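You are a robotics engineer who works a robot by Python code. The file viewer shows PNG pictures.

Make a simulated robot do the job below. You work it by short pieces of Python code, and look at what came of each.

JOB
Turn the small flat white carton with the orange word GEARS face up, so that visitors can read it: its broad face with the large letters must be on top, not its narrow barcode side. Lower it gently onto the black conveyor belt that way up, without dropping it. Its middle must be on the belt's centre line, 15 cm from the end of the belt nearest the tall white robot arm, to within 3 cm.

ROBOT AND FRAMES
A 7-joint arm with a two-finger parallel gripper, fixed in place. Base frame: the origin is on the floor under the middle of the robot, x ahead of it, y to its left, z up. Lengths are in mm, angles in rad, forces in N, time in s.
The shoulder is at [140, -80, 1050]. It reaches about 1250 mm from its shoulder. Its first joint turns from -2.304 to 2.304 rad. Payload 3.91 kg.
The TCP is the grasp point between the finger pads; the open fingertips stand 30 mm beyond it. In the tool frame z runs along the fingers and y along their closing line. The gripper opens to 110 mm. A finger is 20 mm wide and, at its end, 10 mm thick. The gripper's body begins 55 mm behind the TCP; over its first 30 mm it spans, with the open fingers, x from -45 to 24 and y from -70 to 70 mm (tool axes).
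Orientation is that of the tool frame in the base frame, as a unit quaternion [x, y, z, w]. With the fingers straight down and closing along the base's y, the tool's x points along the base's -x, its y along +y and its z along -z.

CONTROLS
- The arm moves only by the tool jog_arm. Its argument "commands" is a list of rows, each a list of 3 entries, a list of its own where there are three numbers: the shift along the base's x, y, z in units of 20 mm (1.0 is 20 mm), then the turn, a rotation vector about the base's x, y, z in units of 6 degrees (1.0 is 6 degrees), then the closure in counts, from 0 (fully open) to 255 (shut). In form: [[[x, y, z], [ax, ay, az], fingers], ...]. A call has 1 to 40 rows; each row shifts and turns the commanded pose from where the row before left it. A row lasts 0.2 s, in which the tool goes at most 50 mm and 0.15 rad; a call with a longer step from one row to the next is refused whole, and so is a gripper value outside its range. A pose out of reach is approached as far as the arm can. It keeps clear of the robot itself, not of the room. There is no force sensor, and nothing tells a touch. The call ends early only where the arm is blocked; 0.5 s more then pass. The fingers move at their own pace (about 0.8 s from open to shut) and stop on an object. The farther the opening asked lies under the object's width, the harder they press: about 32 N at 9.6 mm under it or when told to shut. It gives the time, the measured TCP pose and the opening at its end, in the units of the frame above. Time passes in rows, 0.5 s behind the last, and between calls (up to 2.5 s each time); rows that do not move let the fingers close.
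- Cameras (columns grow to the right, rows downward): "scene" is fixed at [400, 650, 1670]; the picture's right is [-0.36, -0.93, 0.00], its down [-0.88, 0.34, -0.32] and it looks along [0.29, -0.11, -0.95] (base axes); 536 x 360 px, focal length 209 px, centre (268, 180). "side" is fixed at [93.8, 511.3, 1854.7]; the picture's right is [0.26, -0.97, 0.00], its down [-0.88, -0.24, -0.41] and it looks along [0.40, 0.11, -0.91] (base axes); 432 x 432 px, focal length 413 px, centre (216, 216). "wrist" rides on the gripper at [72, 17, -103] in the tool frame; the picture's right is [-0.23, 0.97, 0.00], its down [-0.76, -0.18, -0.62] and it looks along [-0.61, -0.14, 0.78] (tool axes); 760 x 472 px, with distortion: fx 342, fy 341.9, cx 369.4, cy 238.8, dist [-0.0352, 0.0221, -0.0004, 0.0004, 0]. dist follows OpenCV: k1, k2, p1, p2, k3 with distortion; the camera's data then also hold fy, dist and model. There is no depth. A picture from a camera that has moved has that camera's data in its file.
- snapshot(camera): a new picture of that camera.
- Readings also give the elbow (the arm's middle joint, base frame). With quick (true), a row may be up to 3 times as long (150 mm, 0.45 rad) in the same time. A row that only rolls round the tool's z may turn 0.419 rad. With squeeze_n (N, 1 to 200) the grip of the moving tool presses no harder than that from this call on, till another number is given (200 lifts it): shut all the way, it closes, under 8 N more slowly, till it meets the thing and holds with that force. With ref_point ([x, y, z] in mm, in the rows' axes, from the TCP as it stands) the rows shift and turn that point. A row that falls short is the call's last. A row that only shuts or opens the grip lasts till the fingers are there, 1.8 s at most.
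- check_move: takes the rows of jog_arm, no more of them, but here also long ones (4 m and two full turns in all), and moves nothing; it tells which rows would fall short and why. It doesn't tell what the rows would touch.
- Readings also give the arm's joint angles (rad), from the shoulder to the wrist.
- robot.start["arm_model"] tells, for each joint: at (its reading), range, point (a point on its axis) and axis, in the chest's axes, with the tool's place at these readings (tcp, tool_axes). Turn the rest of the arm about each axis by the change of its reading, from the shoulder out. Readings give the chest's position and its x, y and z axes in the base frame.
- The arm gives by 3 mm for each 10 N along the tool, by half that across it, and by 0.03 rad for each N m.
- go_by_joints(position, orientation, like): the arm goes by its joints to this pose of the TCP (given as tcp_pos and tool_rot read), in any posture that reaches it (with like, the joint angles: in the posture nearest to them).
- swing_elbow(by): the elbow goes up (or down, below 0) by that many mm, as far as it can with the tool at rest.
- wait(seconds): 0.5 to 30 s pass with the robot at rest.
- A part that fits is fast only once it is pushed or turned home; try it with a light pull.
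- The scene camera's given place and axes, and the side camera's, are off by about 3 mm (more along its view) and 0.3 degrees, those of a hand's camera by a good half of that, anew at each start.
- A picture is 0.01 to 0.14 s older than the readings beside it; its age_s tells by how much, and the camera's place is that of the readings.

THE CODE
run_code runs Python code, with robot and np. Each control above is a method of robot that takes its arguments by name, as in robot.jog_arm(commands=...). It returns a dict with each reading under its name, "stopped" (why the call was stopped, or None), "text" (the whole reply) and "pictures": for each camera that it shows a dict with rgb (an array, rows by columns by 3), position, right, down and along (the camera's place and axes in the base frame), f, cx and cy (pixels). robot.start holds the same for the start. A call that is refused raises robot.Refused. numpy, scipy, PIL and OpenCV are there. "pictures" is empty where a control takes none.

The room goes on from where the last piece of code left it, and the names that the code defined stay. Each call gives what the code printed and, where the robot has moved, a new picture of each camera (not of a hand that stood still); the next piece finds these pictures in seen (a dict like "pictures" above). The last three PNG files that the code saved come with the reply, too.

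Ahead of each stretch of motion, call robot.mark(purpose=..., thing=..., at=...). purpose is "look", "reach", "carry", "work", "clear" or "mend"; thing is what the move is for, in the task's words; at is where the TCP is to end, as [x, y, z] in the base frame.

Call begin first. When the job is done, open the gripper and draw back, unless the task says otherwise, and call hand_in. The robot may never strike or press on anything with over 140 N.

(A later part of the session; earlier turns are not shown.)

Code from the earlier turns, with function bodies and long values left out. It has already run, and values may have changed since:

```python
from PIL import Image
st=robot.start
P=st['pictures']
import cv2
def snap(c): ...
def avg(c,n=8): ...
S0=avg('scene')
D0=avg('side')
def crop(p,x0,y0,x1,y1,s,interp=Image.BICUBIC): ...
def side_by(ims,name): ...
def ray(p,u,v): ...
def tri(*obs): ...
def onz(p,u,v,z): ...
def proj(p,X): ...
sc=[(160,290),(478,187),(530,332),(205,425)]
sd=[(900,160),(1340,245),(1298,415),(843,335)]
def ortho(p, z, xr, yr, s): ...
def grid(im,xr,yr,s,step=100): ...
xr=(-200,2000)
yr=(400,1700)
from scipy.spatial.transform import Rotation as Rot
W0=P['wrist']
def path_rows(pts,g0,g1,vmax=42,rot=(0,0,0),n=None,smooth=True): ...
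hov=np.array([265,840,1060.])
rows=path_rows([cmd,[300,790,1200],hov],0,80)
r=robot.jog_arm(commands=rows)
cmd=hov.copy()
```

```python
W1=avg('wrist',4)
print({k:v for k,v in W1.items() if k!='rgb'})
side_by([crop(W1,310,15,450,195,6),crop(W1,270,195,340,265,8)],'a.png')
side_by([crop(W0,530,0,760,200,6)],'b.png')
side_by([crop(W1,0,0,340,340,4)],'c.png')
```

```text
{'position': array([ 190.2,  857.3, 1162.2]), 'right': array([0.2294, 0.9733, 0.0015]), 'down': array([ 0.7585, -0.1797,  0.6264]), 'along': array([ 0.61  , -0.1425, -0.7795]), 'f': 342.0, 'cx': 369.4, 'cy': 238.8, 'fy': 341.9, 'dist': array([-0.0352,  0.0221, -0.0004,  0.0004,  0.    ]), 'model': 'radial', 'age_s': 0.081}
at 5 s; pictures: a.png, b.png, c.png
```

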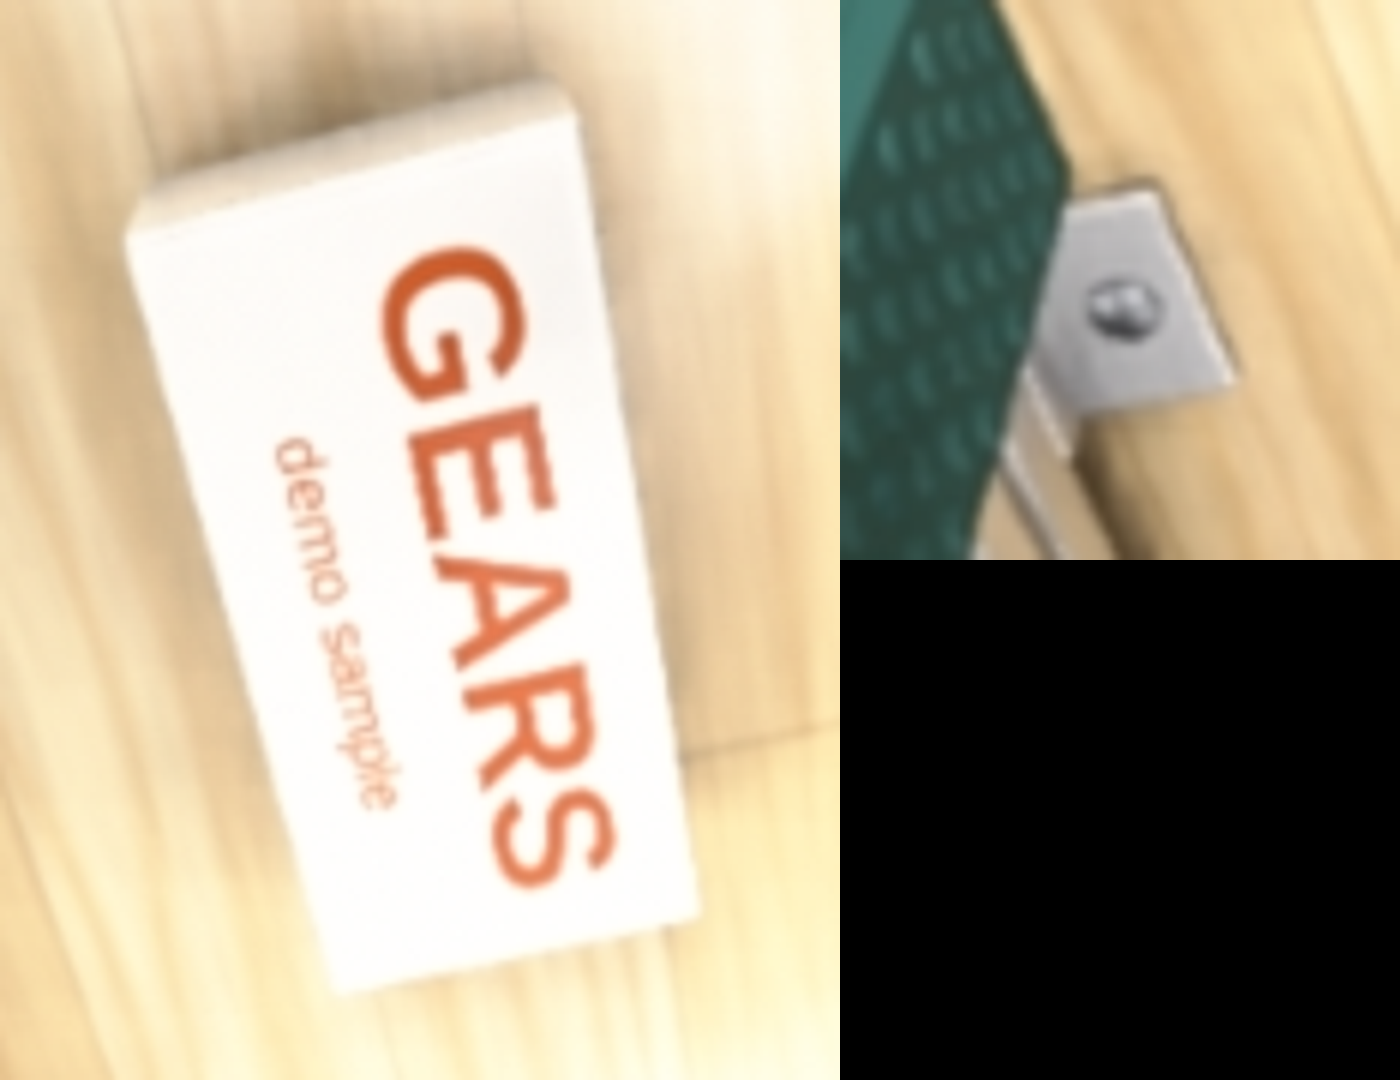

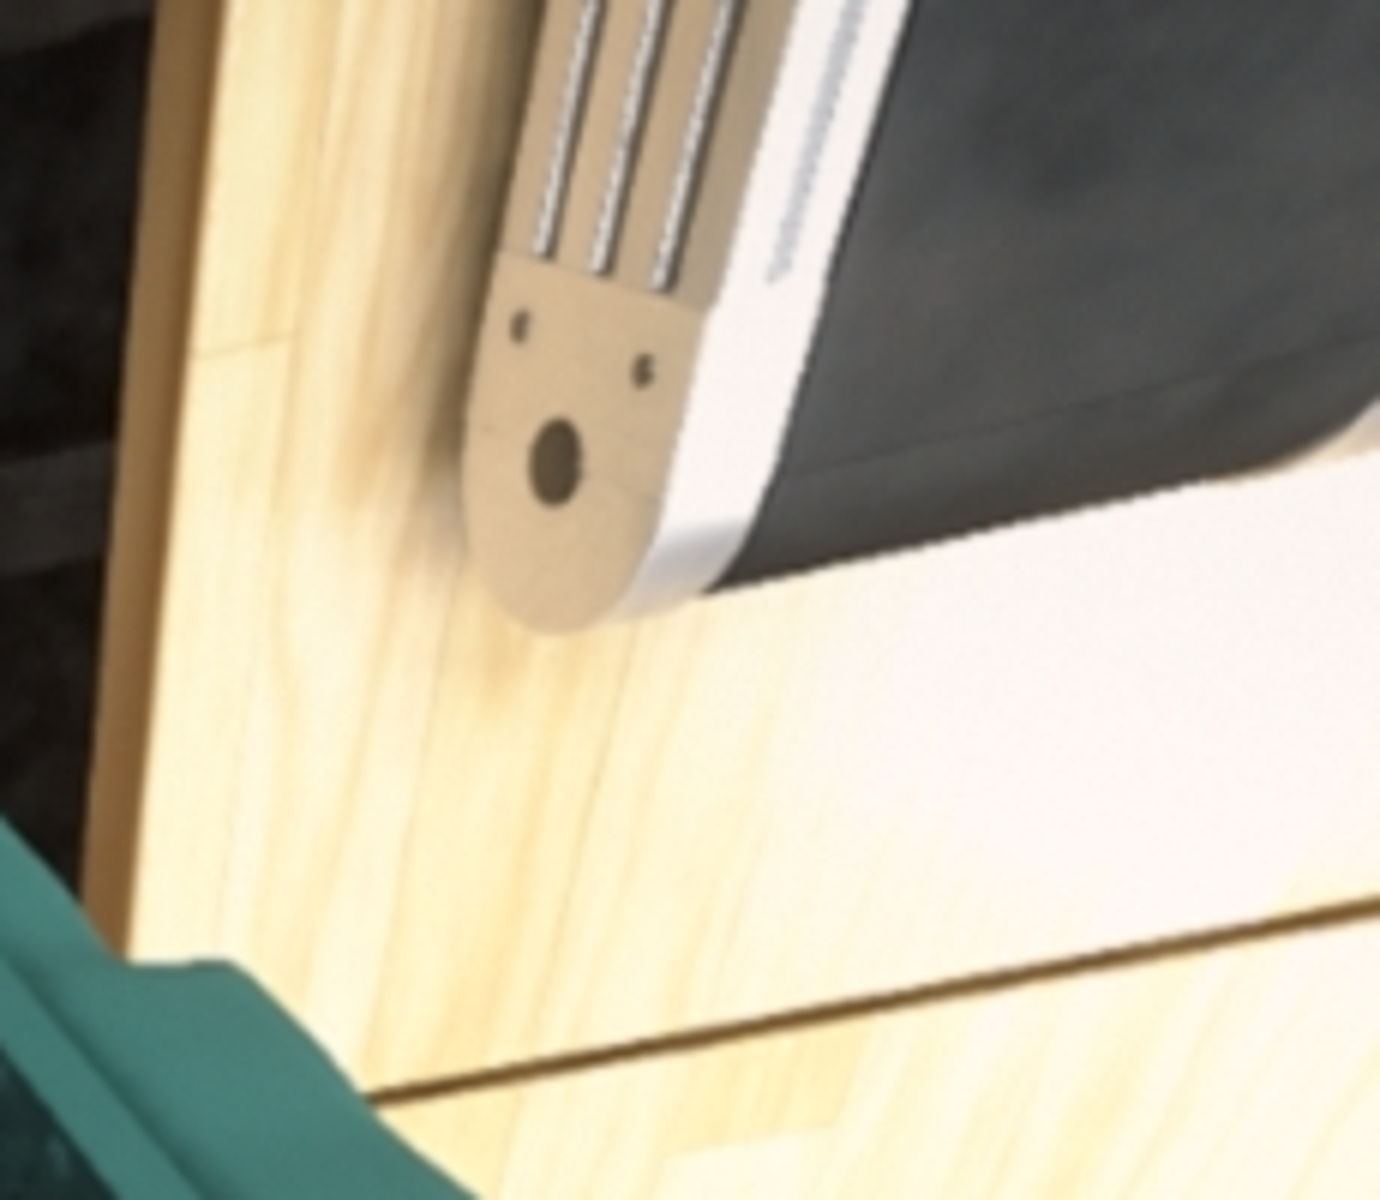

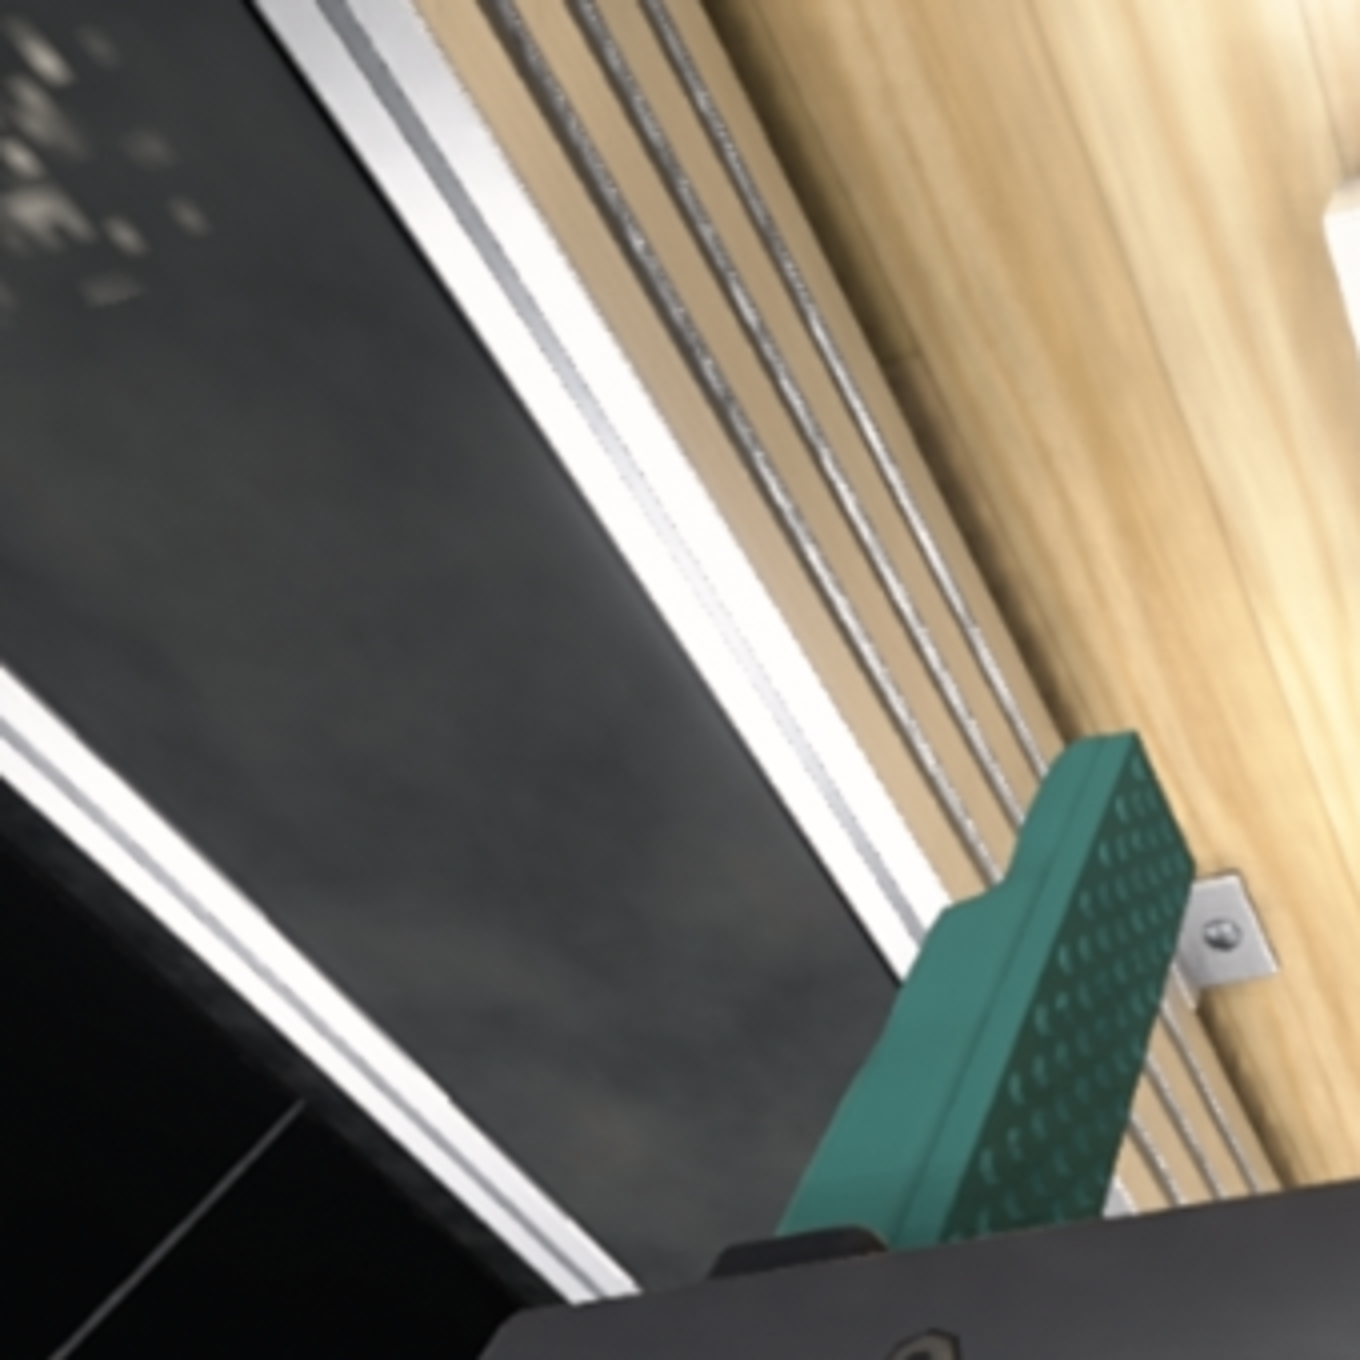

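```python
from scipy.optimize import least_squares
def w(x0,y0,s,u,v): return (x0+u/s-.5,y0+v/s-.5)
cw=[w(310,15,6,*q) for q in [(702,914),(335,997),(124,238),(576,112)]]
sc=[(168,243),(378,146),(503,592),(286,694)]
sd=[(1022,122),(1280,190),(1090,706),(820,632)]
for a,b,c in zip(sc,sd,cw):
    print(tri((S0,200+a[0]/14,290+a[1]/14),(D0,70+(b[0]-700)/14,250+b[1]/14),(W1,*c)), onz(W1,*c,955).round(1))
for q in [(148,185),(547,73)]:
    print('bottom',[onz(W1,*w(310,15,6,*q),z).round(1) for z in (925,930,935)])
print('bracket',tri((S0,728/3,822/3),(W1,*w(270,195,8,1125-840,310))))
for z in (990,995,1000,1005):
    print(z)
    print(' W0 -y rail outer',[onz(W0,*w(530,0,6,*q),z).round(1)[:2] for q in [(797,0),(718,300)]])
    print(' W0 -y rail inner',[onz(W0,*w(530,0,6,*q),z).round(1)[:2] for q in [(910,0),(830,270)]])
    print(' W1 -y rail outer',[onz(W1,*w(0,0,4,*q),z).round(1)[:2] for q in [(0,775),(572,1302)]])
    print(' W1 -y rail inner',[onz(W1,*w(0,0,4,*q),z).round(1)[:2] for q in [(0,665),(640,1290)]])
    print(' W1 +y rail inner',[onz(W1,*w(0,0,4,*q),z).round(1)[:2] for q in [(255,0),(903,978)]])
    print(' W1 +y rail outer',[onz(W1,*w(0,0,4,*q),z).round(1)[:2] for q in [(412,0),(950,905)]])
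side_by([crop(W1,680,200,760,320,7),crop(S0,60,255,130,335,8)],'a.png')
side_by([crop(D0,0,135,50,210,10),crop(S0,232,240,302,290,10)],'b.png')
```

```text
(array([308.8, 868.9, 942. ]), [3.2, 5.0, 2.5]) [301.2 870.5 955. ]
(array([310. , 823.1, 939.1]), [3.4, 3.8, 3.1]) [302.  828.4 955. ]
(array([222.1, 822.6, 940.4]), [4.5, 4.6, 4.0]) [221.7 828.2 955. ]
(array([221.6, 867.3, 946.9]), [3.5, 5.3, 3.1]) [221.3 869.8 955. ]
bottom [array([222.1, 827.8, 925. ]), array([221.5, 828.5, 930. ]), array([220.8, 829.1, 935. ])]
bottom [array([221.8, 869.4, 925. ]), array([221.1, 869.2, 930. ]), array([220.4, 868.9, 935. ])]
bracket (array([359.7, 756.9, 919.4]), [1.5, 1.5])
990
 W0 -y rail outer [array([615.7, 608.9]), array([656.3, 609.1])]
 W0 -y rail inner [array([619.8, 625.1]), array([655.9, 625.3])]
 W1 -y rail outer [array([241.4, 621.8]), array([370.5, 623.3])]
 W1 -y rail inner [array([227. , 637.7]), array([370.2, 639.6])]
 W1 +y rail inner [array([171.6, 731.3]), array([307.4, 732.6])]
 W1 +y rail outer [array([175., 747.]), array([295.5, 747.1])]
995
 W0 -y rail outer [array([614.6, 605.5]), array([654.7, 605.7])]
 W0 -y rail inner [array([618.7, 621.5]), array([654.3, 621.7])]
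 W1 -y rail outer [array([239.9, 628.7]), array([365.3, 630.1])]
 W1 -y rail inner [array([225.9, 644.1]), array([365. , 645.9])]
 W1 +y rail inner [array([172.1, 734.9]), array([304. , 736.2])]
 W1 +y rail outer [array([175.4, 750.2]), array([292.4, 750.3])]
1000
 W0 -y rail outer [array([613.5, 602.1]), array([653. , 602.3])]
 W0 -y rail inner [array([617.5, 617.9]), array([652.6, 618.1])]
 W1 -y rail outer [array([238.4, 635.5]), array([360.1, 636.9])]
 W1 -y rail inner [array([224.9, 650.5]), array([359.8, 652.2])]
 W1 +y rail inner [array([172.7, 738.6]), array([300.6, 739.8])]
 W1 +y rail outer [array([175.9, 753.4]), array([289.4, 753.5])]
1005
 W0 -y rail outer [array([612.4, 598.7]), array([651.4, 598.9])]
 W0 -y rail inner [array([616.4, 614.3]), array([651. , 614.5])]
 W1 -y rail outer [array([236.9, 642.3]), array([354.8, 643.7])]
 W1 -y rail inner [array([223.8, 656.9]), array([354.5, 658.5])]
 W1 +y rail inner [array([173.2, 742.2]), array([297.2, 743.4])]
 W1 +y rail outer [array([176.3, 756.6]), array([286.3, 756.7])]
at 5 s; pictures: a.png, b.png
```

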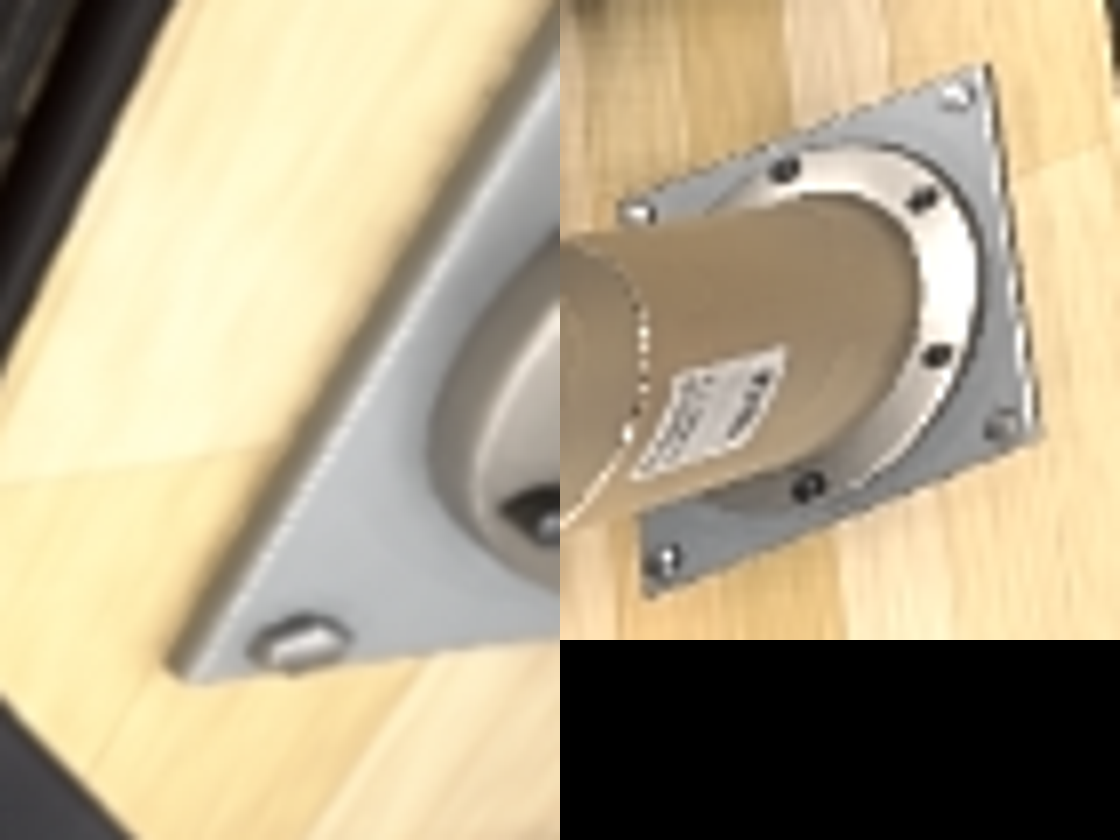

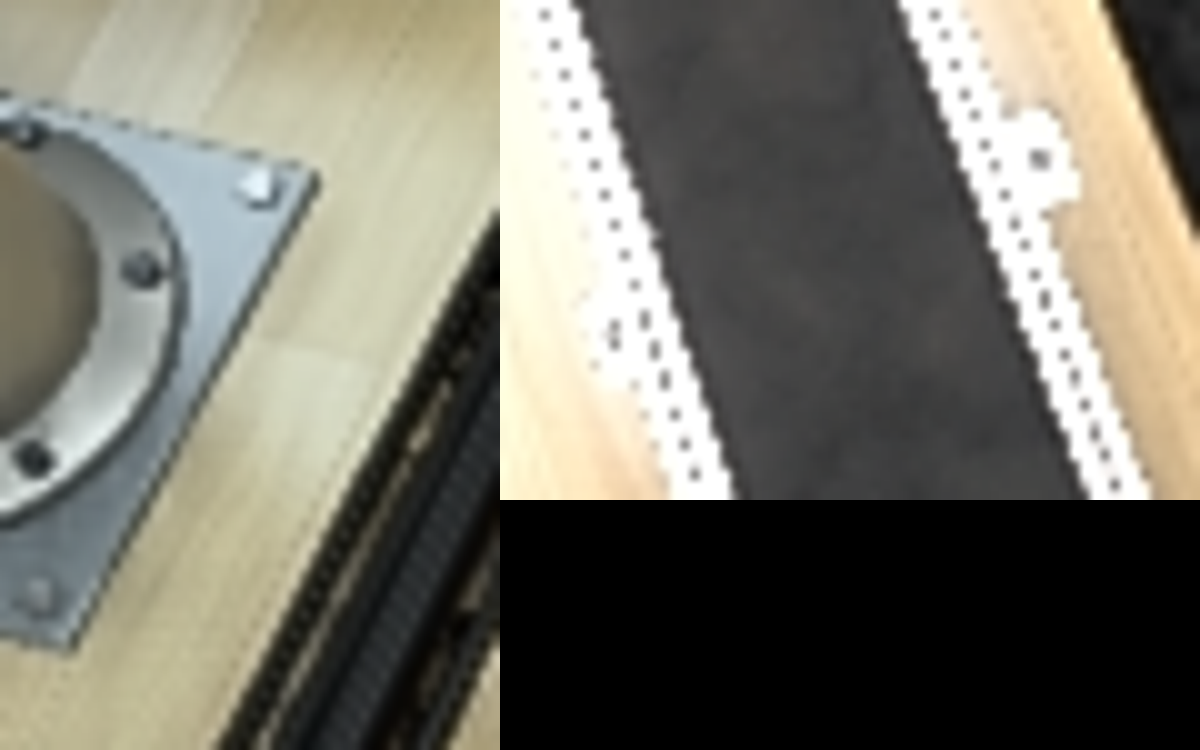

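```python
CAM={'S':S0,'D':D0,'W0':W0,'W1':W1}
pts={}
for i,(a,b,c) in enumerate(zip(sc,sd,cw)):
    pts['c%d'%i]=[('S',200+a[0]/14,290+a[1]/14,.7),('D',70+(b[0]-700)/14,250+b[1]/14,.5),('W1',*c,.5)]
pts['brP']=[('S',232+115/10,240+335/10,.4),('W1',*w(270,195,8,285,310),.5)]
pts['brM']=[('S',232+540/10,240+159/10,.3),('D',632/3,808/3,.4)]
pts['bolt']=[('S',60+(955-560)/8,255+95/8,.5),('D',25.8,135+18.8,.5),('W1',*w(680,200,7,300,643),.8)]
pts['bolt2']=[('S',60+(1000-560)/8,255+427/8,.5),('D',3.8,135+59.5,.5)]
pts['fl1']=[('S',60+(923-560)/8,255+198/8,.4),('D',14.3,135+26.8,.4)]
pts['fl2']=[('S',60+(936-560)/8,255+355/8,.4),('D',3.5,135+45.8,.4)]
pts['seam']=[('S',746/3,399/3,.6),('D',814/3,327/3,.6)]
so=[(160,290),(478,187),(530,332),(205,425)];do=[(900,160),(1340,245),(1298,415),(843,335)]
for i,(a,b) in enumerate(zip(so,do)):
    pts['o%d'%i]=[('S',170+a[0]/16,75+a[1]/16,.8),('D',212+(b[0]-720)/16,10+b[1]/16,.5)]
# subpixel edge finder along a rough segment
from scipy.ndimage import map_coordinates,gaussian_filter1d
def edge(p,a,b,n=8,rng=3,ridge=False):
    off=0 if 'dist' in p else .5
    g=p['rgb'].astype(float).mean(2);a=np.array(a,float);b=np.array(b,float)
    t=(b-a)/np.linalg.norm(b-a);nn=np.array([-t[1],t[0]]);out=[]
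    ss=np.arange(-rng,rng+.01,.1)
    for f in np.linspace(0,1,n):
        c=a+(b-a)*f
        prof=np.mean([map_coordinates(g,[c[1]+k*t[1]+ss*nn[1]-off,c[0]+k*t[0]+ss*nn[0]-off],order=1,mode='nearest') for k in np.arange(-3,3.1,.5)],0)
        d=-gaussian_filter1d(prof,4) if ridge else np.abs(gaussian_filter1d(prof,5,order=1))
        out.append(c+ss[np.argmax(d)]*nn)
    return out
def L(cam,a,b,sig=.7,**k): return [(cam,q[0],q[1],sig) for q in edge(CAM[cam],a,b,**k)]
def rough(cam,y,z,x0,x1): return proj(CAM[cam],np.array([[x0,y,z],[x1,y,z]],float))
lines={}
lines['Mo']=L('W0',w(530,0,6,790,25),w(530,0,6,725,275),n=4)+L('W1',w(0,0,4,20,793),w(0,0,4,550,1282),n=6)
lines['Mi']=L('W0',w(530,0,6,903,25),w(530,0,6,838,245),n=4)+L('W1',w(0,0,4,20,684),w(0,0,4,620,1270),n=6)
lines['Pi']=L('W1',w(0,0,4,270,22),w(0,0,4,885,951),n=6)
lines['Po']=L('W1',w(0,0,4,425,22),w(0,0,4,935,880),n=6)
# slot centre lines (dark ridge), seen by all
lines['Ms']=L('W0',w(530,0,6,850,25),w(530,0,6,785,250),n=4,ridge=True,rng=2)+L('W1',w(0,0,4,20,738),w(0,0,4,590,1283),n=6,ridge=True,rng=2)
lines['Ps']=L('W1',w(0,0,4,340,22),w(0,0,4,910,935),n=6,ridge=True)
lines['Ms']+=L('S',(232+43.5,241.5),(232+61.5,288.5),n=6,ridge=True,rng=1.5,sig=.5)+L('S',(250.6,174.5),(254.5,185),n=2,ridge=True,rng=1.5,sig=.5)
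lines['Ps']+=L('S',(232+4.5,241.5),(232+19.5,287.5),n=6,ridge=True,rng=1.5,sig=.5)+L('S',(218.8,186),(222.5,197),n=2,ridge=True,rng=1.5,sig=.5)
lines['Ms']+=L('D',(234.3,151),(469/3,1250/3),n=10,ridge=True,rng=2,sig=.5)
lines['Ps']+=L('D',(190.3,140),(281/3,1240/3),n=10,ridge=True,rng=2,sig=.5)
lines['edge']=L('W0',w(530,0,6,220,20),w(530,0,6,132,930),n=6)+L('S',(600/3,35/3),(1000/3,1040/3),n=10,sig=.7,rng=4)+L('D',(897/3,20/3),(565/3,1280/3),n=10,sig=.7,rng=4)
seam=L('W0',w(530,0,6,400,1096),w(530,0,6,1350,912),n=6,ridge=True)+L('S',(400/3,516/3),(735/3,403/3),n=8,ridge=True,sig=.5)+L('D',(345/3,228/3),(800/3,324/3),n=8,ridge=True,sig=.5)
for k in CAM:
    im=cv2.resize(CAM[k]['rgb'],None,fx=2,fy=2,interpolation=cv2.INTER_CUBIC);off=.5 if k[0]=='W' else 0
    for o in sum(lines.values(),[])+seam:
        if o[0]==k: cv2.circle(im,(int((o[1]+off)*2),int((o[2]+off)*2)),2,(255,0,0),-1)
    if k in 'SD': Image.fromarray(im).save(k+'.png')
def adj(p,v,local=None):
    q=dict(p);R=Rot.from_rotvec(v[3:6]).as_matrix();q['position']=p['position']+v[:3]
    for k in('right','down','along'):q[k]=R@p[k]
    return q
pk=list(pts);lk=list(lines)
def unpack(x):
    C={'S':adj(S0,x[0:6]),'D':adj(D0,x[6:12]),'W0':adj(W0,x[12:18]+x[18:24]),'W1':adj(W1,x[12:18]+x[24:30])}
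    i=30;Pp={k:x[i+3*j:i+3*j+3] for j,k in enumerate(pk)};i+=3*len(pk)
    Ly={k:x[i+j] for j,k in enumerate(lk)};i+=len(lk)
    zt,zr,yaw,xs,yawb=x[i:i+5]
    return C,Pp,Ly,zt,zr,yaw,xs,yawb
def lres(c,u,v,A,dirv):
    o,d=ray(c,u,v);n=np.cross(A-o,dirv);n/=np.linalg.norm(n);return n@d*c['f']/(d@c['along'])
def res(x):
    C,Pp,Ly,zt,zr,yaw,xs,yawb=unpack(x);r=[]
    for j in(0,6): r+=list(x[j:j+3]/3.5)+list(x[j+3:j+6]/.005)
    r+=list(x[12:15]/1.7)+list(x[15:18]/.003)
    for j in(18,24): r+=list(x[j:j+3]/.8)+list(x[j+3:j+6]/.003)
    for k in pk:
        for c,u,v,s in pts[k]: r+=list((proj(C[c],Pp[k])[0]-[u,v])/s)
    for k in lk:
        yw=yaw if k=='edge' else yawb
        for c,u,v,s in lines[k]: r.append(lres(C[c],u,v,np.array([400,Ly[k],zt if k=='edge' else zr]),np.array([1,yw,0]))/s)
    for c,u,v,s in seam: r.append(lres(C[c],u,v,np.array([xs,700,zt]),np.array([-yaw,1,0]))/s)
    zc=np.array([Pp['c%d'%i][2] for i in range(4)]);r+=list((zc-zc.mean())/.3)
    r.append((Pp['brP'][2]-Pp['brM'][2])/.5);r.append((Pp['brP'][0]-Pp['brM'][0])/1);r.append((Pp['seam'][2]-zt)/.5)
    for nm,q in(('c2',(148,185)),('c3',(547,73))):
        r+=list((proj(C['W1'],np.r_[Pp[nm][:2],zt])[0]-w(310,15,6,*q))/.7)
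    return np.array(r)
x0=np.r_[np.zeros(30),np.concatenate([tri(*[(CAM[c],u,v) for c,u,v,s in pts[k]])[0] for k in pk]),[613,629,727,743,621,735,555],920,983,0,848,0]
sol=least_squares(res,x0,loss='soft_l1',x_scale='jac')
C,Pp,Ly,zt,zr,yaw,xs,yawb=unpack(sol.x)
np.set_printoptions(suppress=True,precision=4)
print(sol.cost,len(sol.fun));print(sol.x[:30].reshape(5,6));print({k:v.round(1) for k,v in Pp.items()});print(Ly,zt,zr,yaw,xs,yawb)
cov=np.linalg.inv(sol.jac.T@sol.jac);print('sd',np.sqrt(np.diag(cov))[-5:], 'sd diff',np.sqrt(cov[-5,-5]+cov[-4,-4]-2*cov[-5,-4]))
```

```text
17.685472169118324 243
[[ 2.2052  0.4882 -3.3809  0.001  -0.0059  0.003 ]
 [ 1.3581  1.3518 -1.3435  0.0029  0.0019  0.0011]
 [-0.8203 -0.4242  1.012   0.0001 -0.0039 -0.0037]
 [ 0.1308 -0.0993  0.142   0.0002 -0.0015 -0.001 ]
 [-0.3146  0.0074  0.0529 -0.0001 -0.0011 -0.0015]]
{'c0': array([311.8, 870.8, 937.1]), 'c1': array([312.4, 824.6, 937.1]), 'c2': array([224.4, 824.9, 937.1]), 'c3': array([224.2, 870.2, 937.1]), 'brP': array([365.3, 753.8, 914.1]), 'brM': array([365.3, 601.9, 914.1]), 'bolt': array([ 545.3, 1163.8,  916.4]), 'bolt2': array([ 416.1, 1159.4,  922.8]), 'fl1': array([ 509.4, 1174.5,  926.8]), 'fl2': array([ 450. , 1175.2,  928.2]), 'seam': array([864.1, 561.2, 909.7]), 'o0': array([1131.2,  772.6,  943.7]), 'o1': array([1132.6,  686. ,  942.6]), 'o2': array([1080.1,  682.8,  948.7]), 'o3': array([1087.4,  772.3,  940.5])}
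{'Mo': np.float64(612.6986297452506), 'Mi': np.float64(629.3985880059693), 'Pi': np.float64(726.610773349687), 'Po': np.float64(742.568903038433), 'Ms': np.float64(620.6133245925558), 'Ps': np.float64(734.1716168387268), 'edge': np.float64(562.1384749077241)} 909.7299996915485 985.2882421410037 -0.0009864280084268958 863.8245640734993 9.007233483041657e-05
sd [3.0303 2.374  0.003  3.5727 0.0031] sd diff 1.7628808146576824
at 5 s; pictures: S.png, D.png
```

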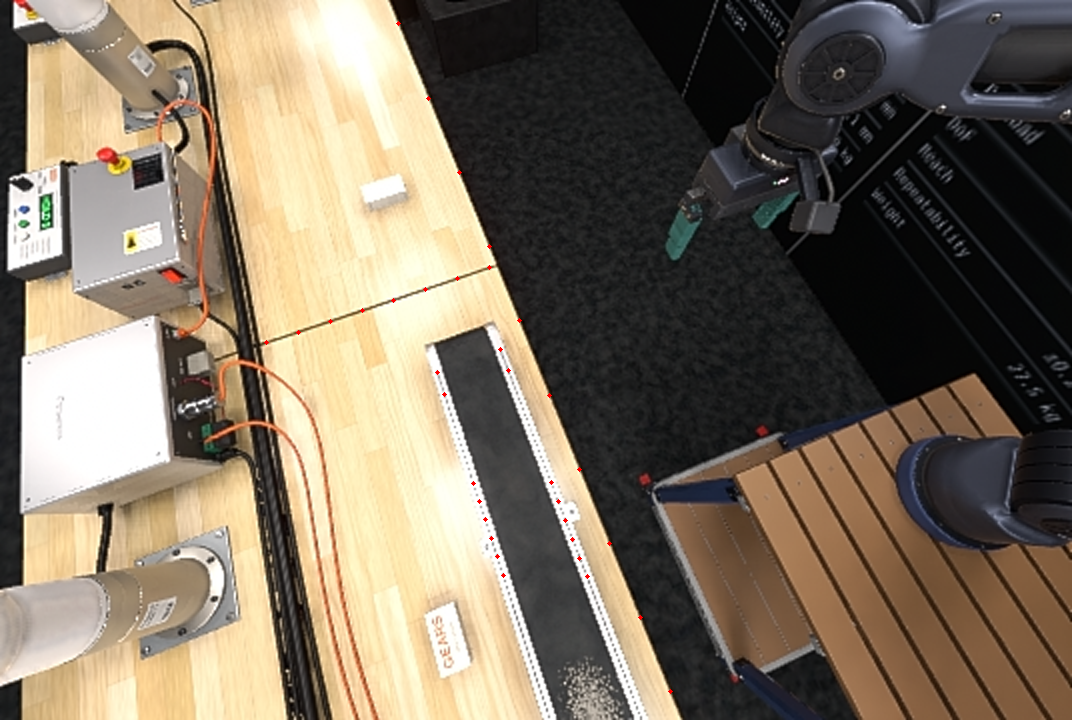

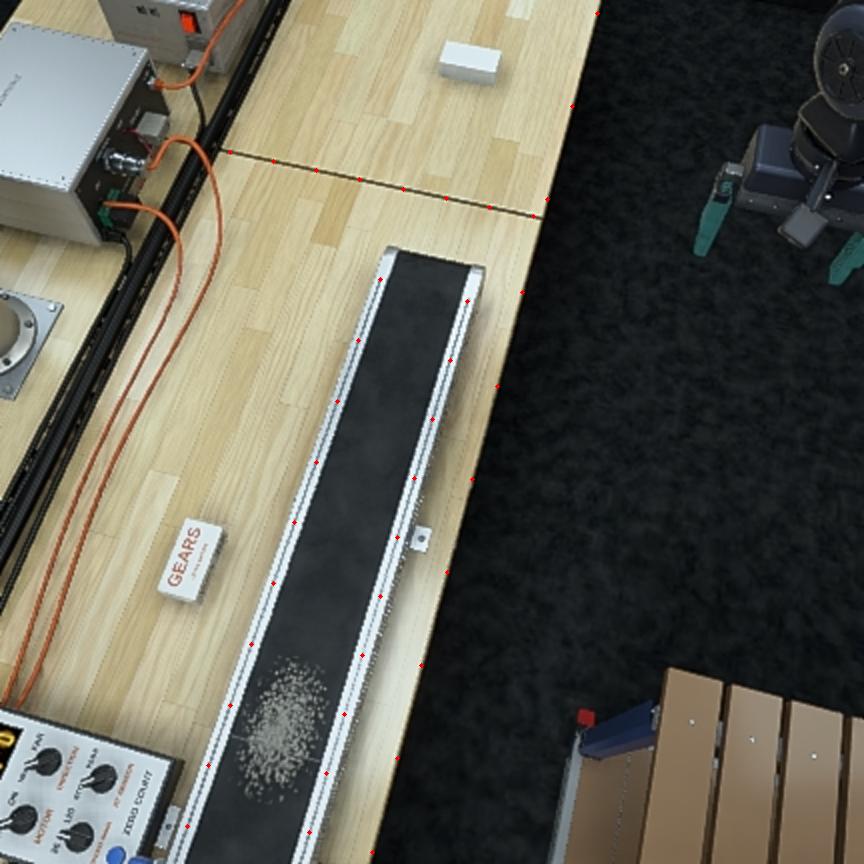

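```python
tgt=np.array([268.5,846.5,948.])
rows=path_rows([cmd,[268.5,846.5,1020],[268.5,846.5,990],tgt],80,80,n=8)
robot.mark(purpose='reach',thing='GEARS carton',at=list(tgt))
r=robot.jog_arm(commands=rows);print(r['text']);cmd=tgt.copy()
W2=avg('wrist',4);print({k:v for k,v in W2.items() if k!='rgb'})
side_by([crop(W2,220,20,560,320,4)],'a.png')
```

```text
time: 7.0
tcp_pos: [269.0, 846.2, 947.2]
tool_rot: [0.001, 1.0, 0.0, 0.002]
gripper_width: 74.9
joint angles: [-1.356, 0.955, 0.161, 1.068, -0.15, 1.129, 1.515]
elbow: [233.9, 374.7, 1329.0]
joints allow a turn about the tool's z of: [1.92, -4.887]
chest position: [138.8, 0.3, 1049.3]
chest axes: [[1.0, 0.0, 0.0], [0.0, 1.0, -0.0001], [0.0, 0.0001, 1.0]]
{'position': array([ 193.8,  865.1, 1049.9]), 'right': array([ 0.2287,  0.9735, -0.0002]), 'down': array([ 0.7585, -0.1781,  0.6268]), 'along': array([ 0.6102, -0.1434, -0.7792]), 'f': 342.0, 'cx': 369.4, 'cy': 238.8, 'fy': 341.9, 'dist': array([-0.0352,  0.0221, -0.0004,  0.0004,  0.    ]), 'model': 'radial', 'age_s': 0.064}
at 7 s; pictures: scene, wrist, side, a.png
```

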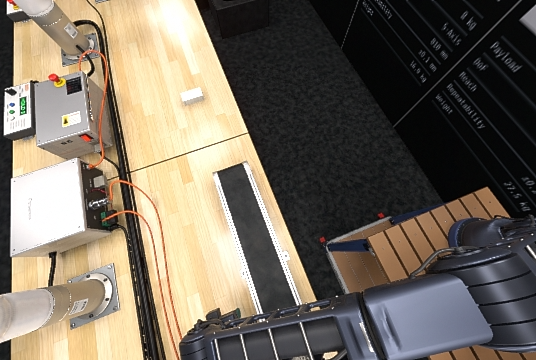

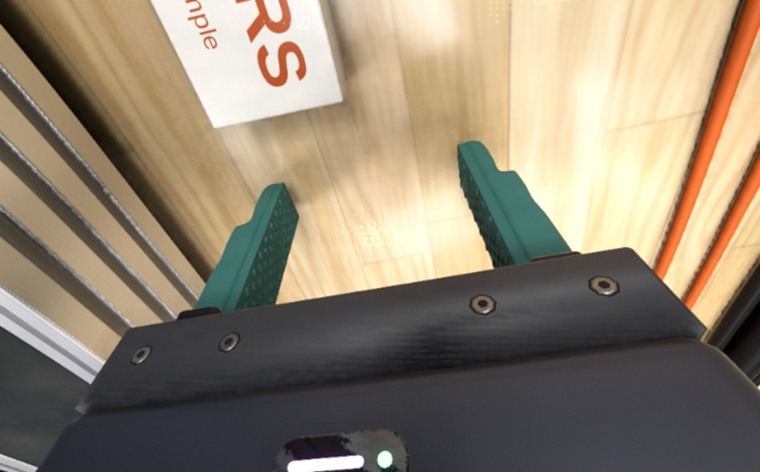

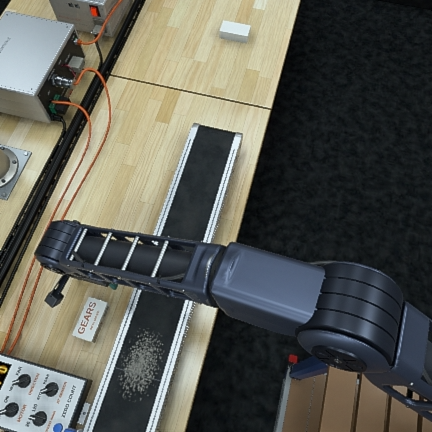

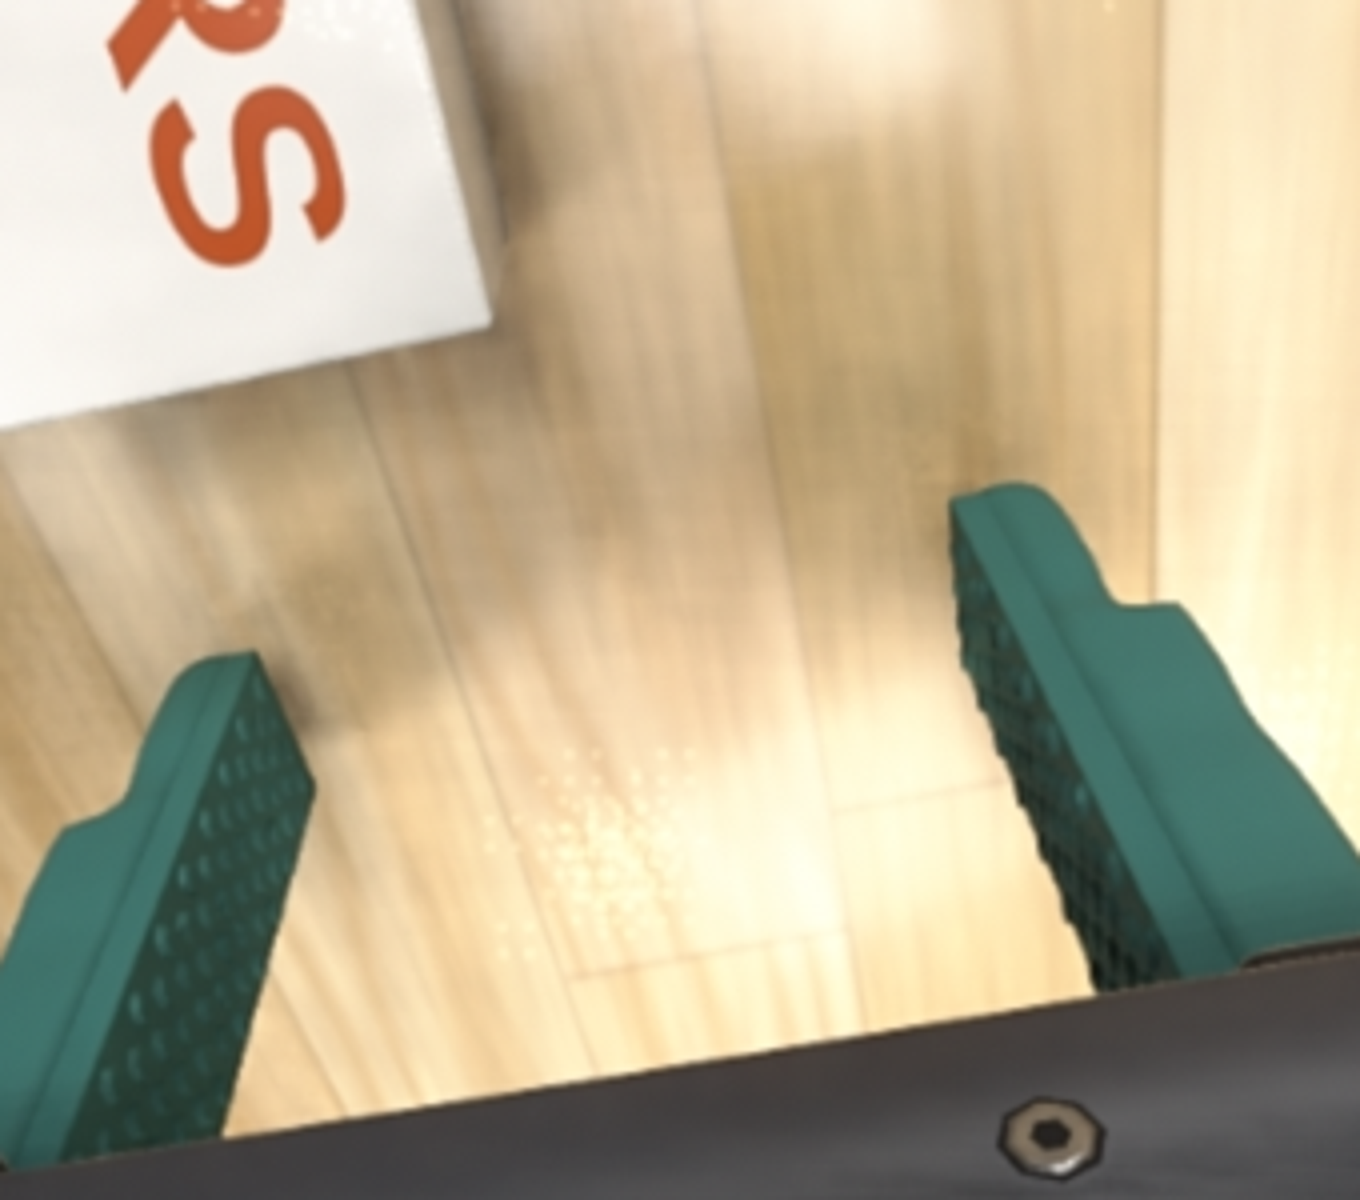

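```python
D2=avg('side',4);S2=avg('scene',4)
side_by([crop(D2,60,285,120,355,12),crop(W2,130,0,380,160,3)],'a.png')
W2a=adj(W2,sol.x[12:18])
for q in [(215.5,128),(342,100.5),(152,0),(320,0)]:
    print(q,onz(W2a,*q,937).round(1))
for nm,ww in (('W1',C['W1']),('W2',W2a)):
    pass
print(proj(C['D'],[Pp['c%d'%i] for i in range(4)]))
```

```text
(215.5, 128) [223.1 803.5 937. ]
(342, 100.5) [224.6 848.1 937. ]
(152, 0) [186.3 804.6 937. ]
(320, 0) [197.2 849.8 937. ]
[[ 92.9772 258.9152]
 [111.6625 263.6182]
 [ 97.3159 300.1439]
 [ 78.4113 295.0064]]
at 7 s; pictures: a.png
```

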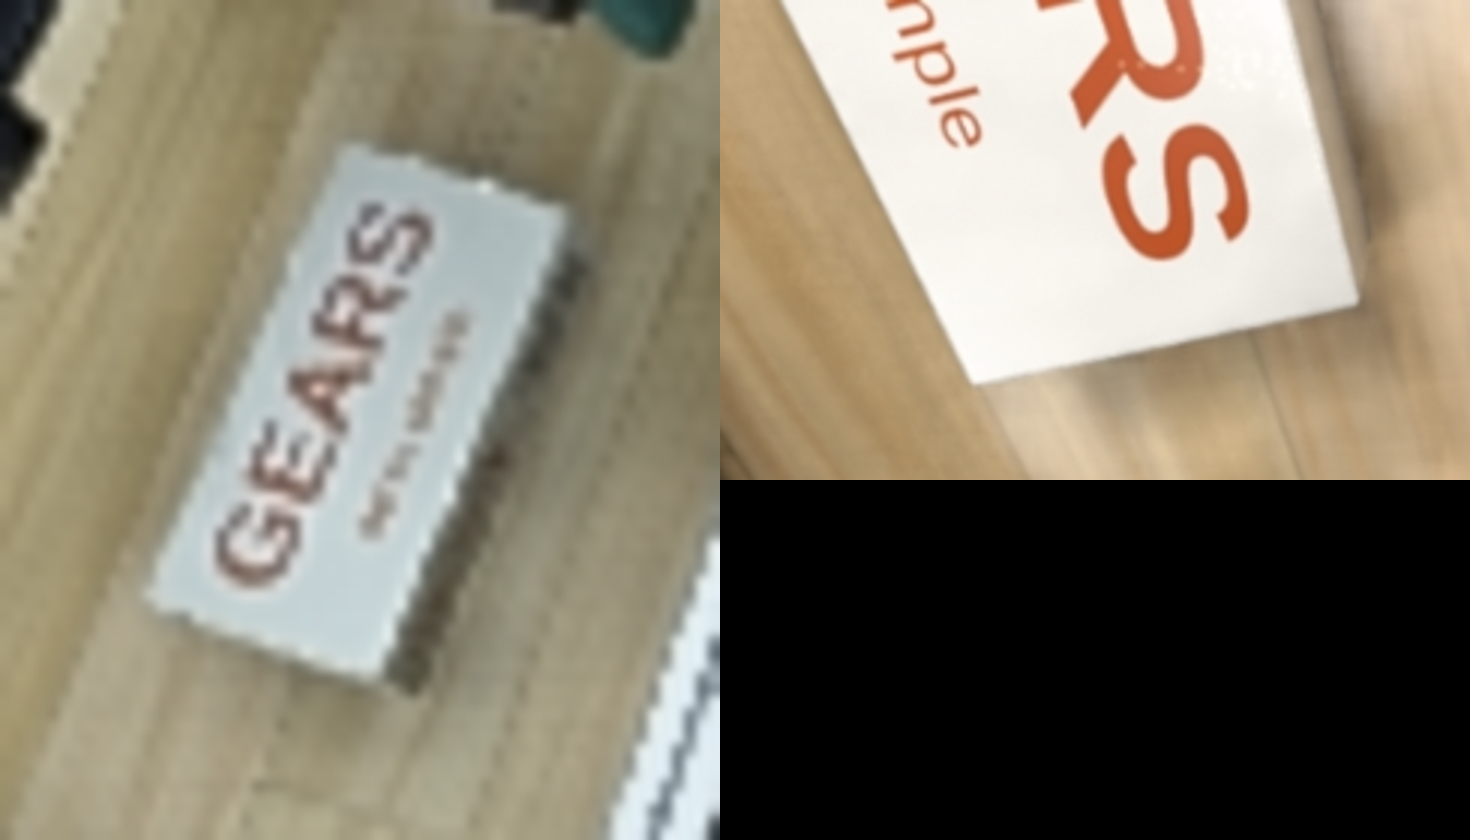

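```python
for q in [(345,143),(570,212),(381,683),(143,598)]:
    print(onz(C['D'],60+q[0]/12,285+q[1]/12,937).round(1))
W1a=adj(W1,sol.x[12:18])
def hp(im,s=6):
    g=im.astype(np.float32).mean(2);return cv2.GaussianBlur(g,(0,0),1)-cv2.GaussianBlur(g,(0,0),s)
xr=(190,380);yr=(750,990)
side_by([Image.fromarray(ortho(p,910,xr,yr,.35)) for p in (W1a,W2a)],'a.png')
# lettering scale
def red(im): 
    im=im.astype(np.float32);return (im[...,0]-im[...,2])
A=ortho(W1a,937,(262,322),(815,880),.2);B=ortho(W2a,937,(174,234),(795,860),.2)
side_by([Image.fromarray(A).resize((650,600)),Image.fromarray(B).resize((650,600))],'b.png')
```

```text
[226.2 846.2 937. ]
[225.  800.9 937. ]
[137.3 802.8 937. ]
[139.9 849.7 937. ]
at 7 s; pictures: a.png, b.png
```

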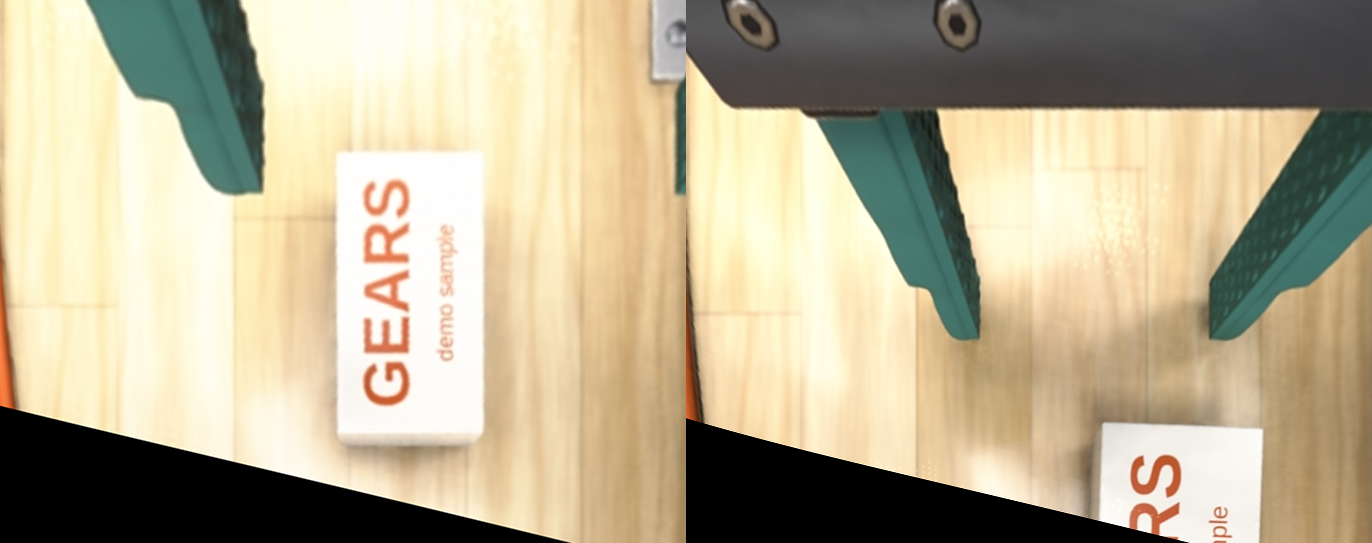

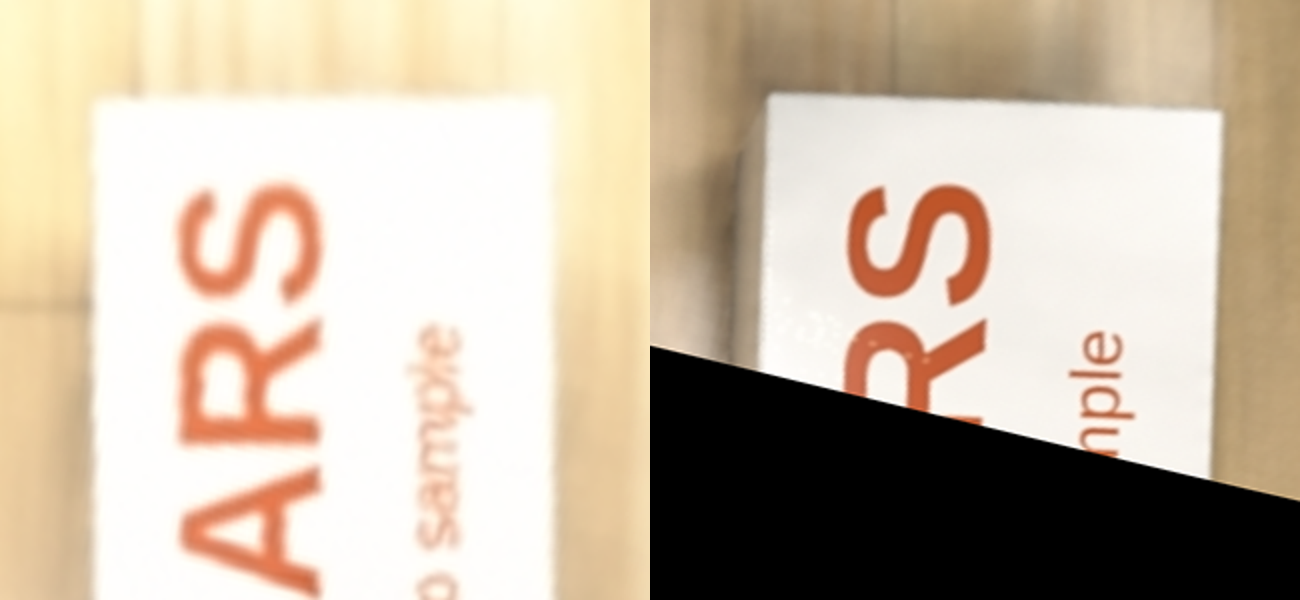

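```python
def refine_line(p,pa,y,x0,x1,z=910,n=5,rng=2):
    a,b=proj(pa,np.array([[x0,y,z],[x1,y,z]],float))
    out=[]
    for x in np.linspace(x0,x1,n):
        a,b=proj(pa,np.array([[x-2,y,z],[x+2,y,z]],float)); out.append(edge(p,a,b,n=3,rng=rng,ridge=True)[1])
    return out
Y=lambda c:990-c*.35; X=lambda r:380-r*.35
planks={'p1':[('W1',233,245,300),('W2',231,235,272)],'p2':[('W1',466,212,222),('W2',458,240,310)],'p3':[('W1',581,215,340),('W2',573,228,250)],'p0':[('W1',117,255,285),('W2',117,255,285)]}
CAM['W2']=W2;CA={'W1':W1a,'W2':W2a}
pl={k:[(c,*q,.6) for c,col,a,b in v for q in refine_line(CAM[c],CA[c],Y(col),a,b)] for k,v in planks.items()}
def refine_x(c,x,y0,y1,n=4):
    out=[]
    for y in np.linspace(y0,y1,n):
        a,b=proj(CA[c],np.array([[x,y-1,910],[x,y+1,910]],float)); out.append((c,*edge(CAM[c],a,b,n=3,rng=2,ridge=True)[1],.6))
    return out
jo={'j1':refine_x('W1',X(305),955,980)+refine_x('W2',X(313),955,980),'j2':refine_x('W1',X(218),878,903)+refine_x('W2',X(227),873,883)}
side_by([crop(W2,0,260,160,472,5)],'a.png')
n0=len(sol.x)
def res2(x):
    r=list(res(x[:n0]));C,Pp,Ly,zt,zr,yaw,xs,yawb=unpack(x[:n0]);e=x[n0:]
    C['W2']=adj(W2,x[12:18]+e[:6]);r+=list(e[:3]/.8)+list(e[3:6]/.003)
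    r.append((e[2]-x[26])/.4)
    for j,k in enumerate(pl):
        for c,u,v,s in pl[k]: r.append(lres(C[c],u,v,np.array([300,e[6+j],zt]),np.array([1,yaw,0]))/s)
    for j,k in enumerate(jo):
        for c,u,v,s in jo[k]: r.append(lres(C[c],u,v,np.array([e[10+j],900,zt]),np.array([-yaw,1,0]))/s)
    return np.array(r)
sol2=least_squares(res2,np.r_[sol.x,np.zeros(6),[Y(233),Y(466),Y(581),Y(117)],273,303],loss='soft_l1',x_scale='jac')
C,Pp,Ly,zt,zr,yaw,xs,yawb=unpack(sol2.x[:n0]);C['W2']=adj(W2,sol2.x[12:18]+sol2.x[n0:n0+6])
print(sol2.cost,len(sol2.fun));print(sol2.x[:30].reshape(5,6),sol2.x[n0:]);print({k:v.round(1) for k,v in Pp.items()});print(Ly,zt,zr,yaw,xs,yawb)
print(sol2.fun[243:].round(1))
zc=Pp['c0'][2]
for q in [(130+(974-720)/3-.5,384/3-.5),(130+(1358-720)/3-.5,302/3-.5)]: print(onz(C['W2'],*q,zc).round(1))
for q in [(345,143),(570,212),(381,683),(143,598)]: print(onz(C['D'],60+q[0]/12,285+q[1]/12,zc).round(1))
```

```text
27.32971162660109 306
[[ 2.0445  0.519  -3.3704  0.002  -0.0061  0.004 ]
 [ 0.8299  0.6704 -0.987   0.0038  0.002   0.0021]
 [-0.6498 -0.2802  0.9021  0.0005 -0.0036 -0.0038]
 [ 0.1147 -0.1648  0.1777 -0.0004 -0.0014 -0.001 ]
 [-1.0964  0.7461 -0.0548  0.0008  0.0002 -0.0006]] [  0.4593  -0.5361   0.0578   0.0002  -0.0014  -0.0009 909.5441 827.8084
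 786.7466 951.3005 273.0025 303.8529]
{'c0': array([311.5, 872.1, 935.4]), 'c1': array([312.1, 825.7, 935.4]), 'c2': array([223.7, 825.9, 935.4]), 'c3': array([223.4, 871.5, 935.4]), 'brP': array([365.2, 754.7, 912.4]), 'brM': array([365.2, 602.5, 912.4]), 'bolt': array([ 545. , 1165.9,  915.5]), 'bolt2': array([ 415.6, 1161.4,  921.5]), 'fl1': array([ 509.1, 1176.7,  925.4]), 'fl2': array([ 449.5, 1177.3,  926.9]), 'seam': array([865.7, 562.2, 907.2]), 'o0': array([1133.7,  774.6,  941.2]), 'o1': array([1134.8,  687.6,  940.3]), 'o2': array([1082. ,  684.4,  946.6]), 'o3': array([1089.7,  774.2,  938. ])}
{'Mo': np.float64(613.2187125985881), 'Mi': np.float64(629.931648949925), 'Pi': np.float64(727.338700234716), 'Po': np.float64(743.3593822630334), 'Ms': np.float64(621.1990794135288), 'Ps': np.float64(735.0007548189877), 'edge': np.float64(562.8779788692137)} 907.2268098478933 984.032170361495 -0.00025161373088667863 865.4433054893659 0.0011822088642832727
[ 0.6 -0.7  0.1  0.1 -0.5 -0.3  0.3  0.6  0.4  0.4  0.2  0.4 -0.1 -0.4
 -0.3 -0.3 -0.1 -0.  -0.  -0.  -0.  -0.5  0.1  0.2  0.3 -0.3  0.2 -0.2
  0.2 -0.6  1.   0.5  0.1 -0.5  0.3  0.4 -0.8  0.8  0.  -0.1 -2.8 -2.8
  0.4  0.3  0.2  0.1 -0.  -0.1 -0.4  1.2  0.3 -0.2 -0.5  0.9 -0.4 -0.2
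 -0.2 -0.1  0.2 -0.2  0.   0.2  0.2]
[224.  801.9 935.4]
[225.7 847.6 935.4]
[225.5 847.2 935.4]
[224.4 801.8 935.4]
[136.5 803.6 935.4]
[139.  850.7 935.4]
at 7 s; pictures: a.png
```

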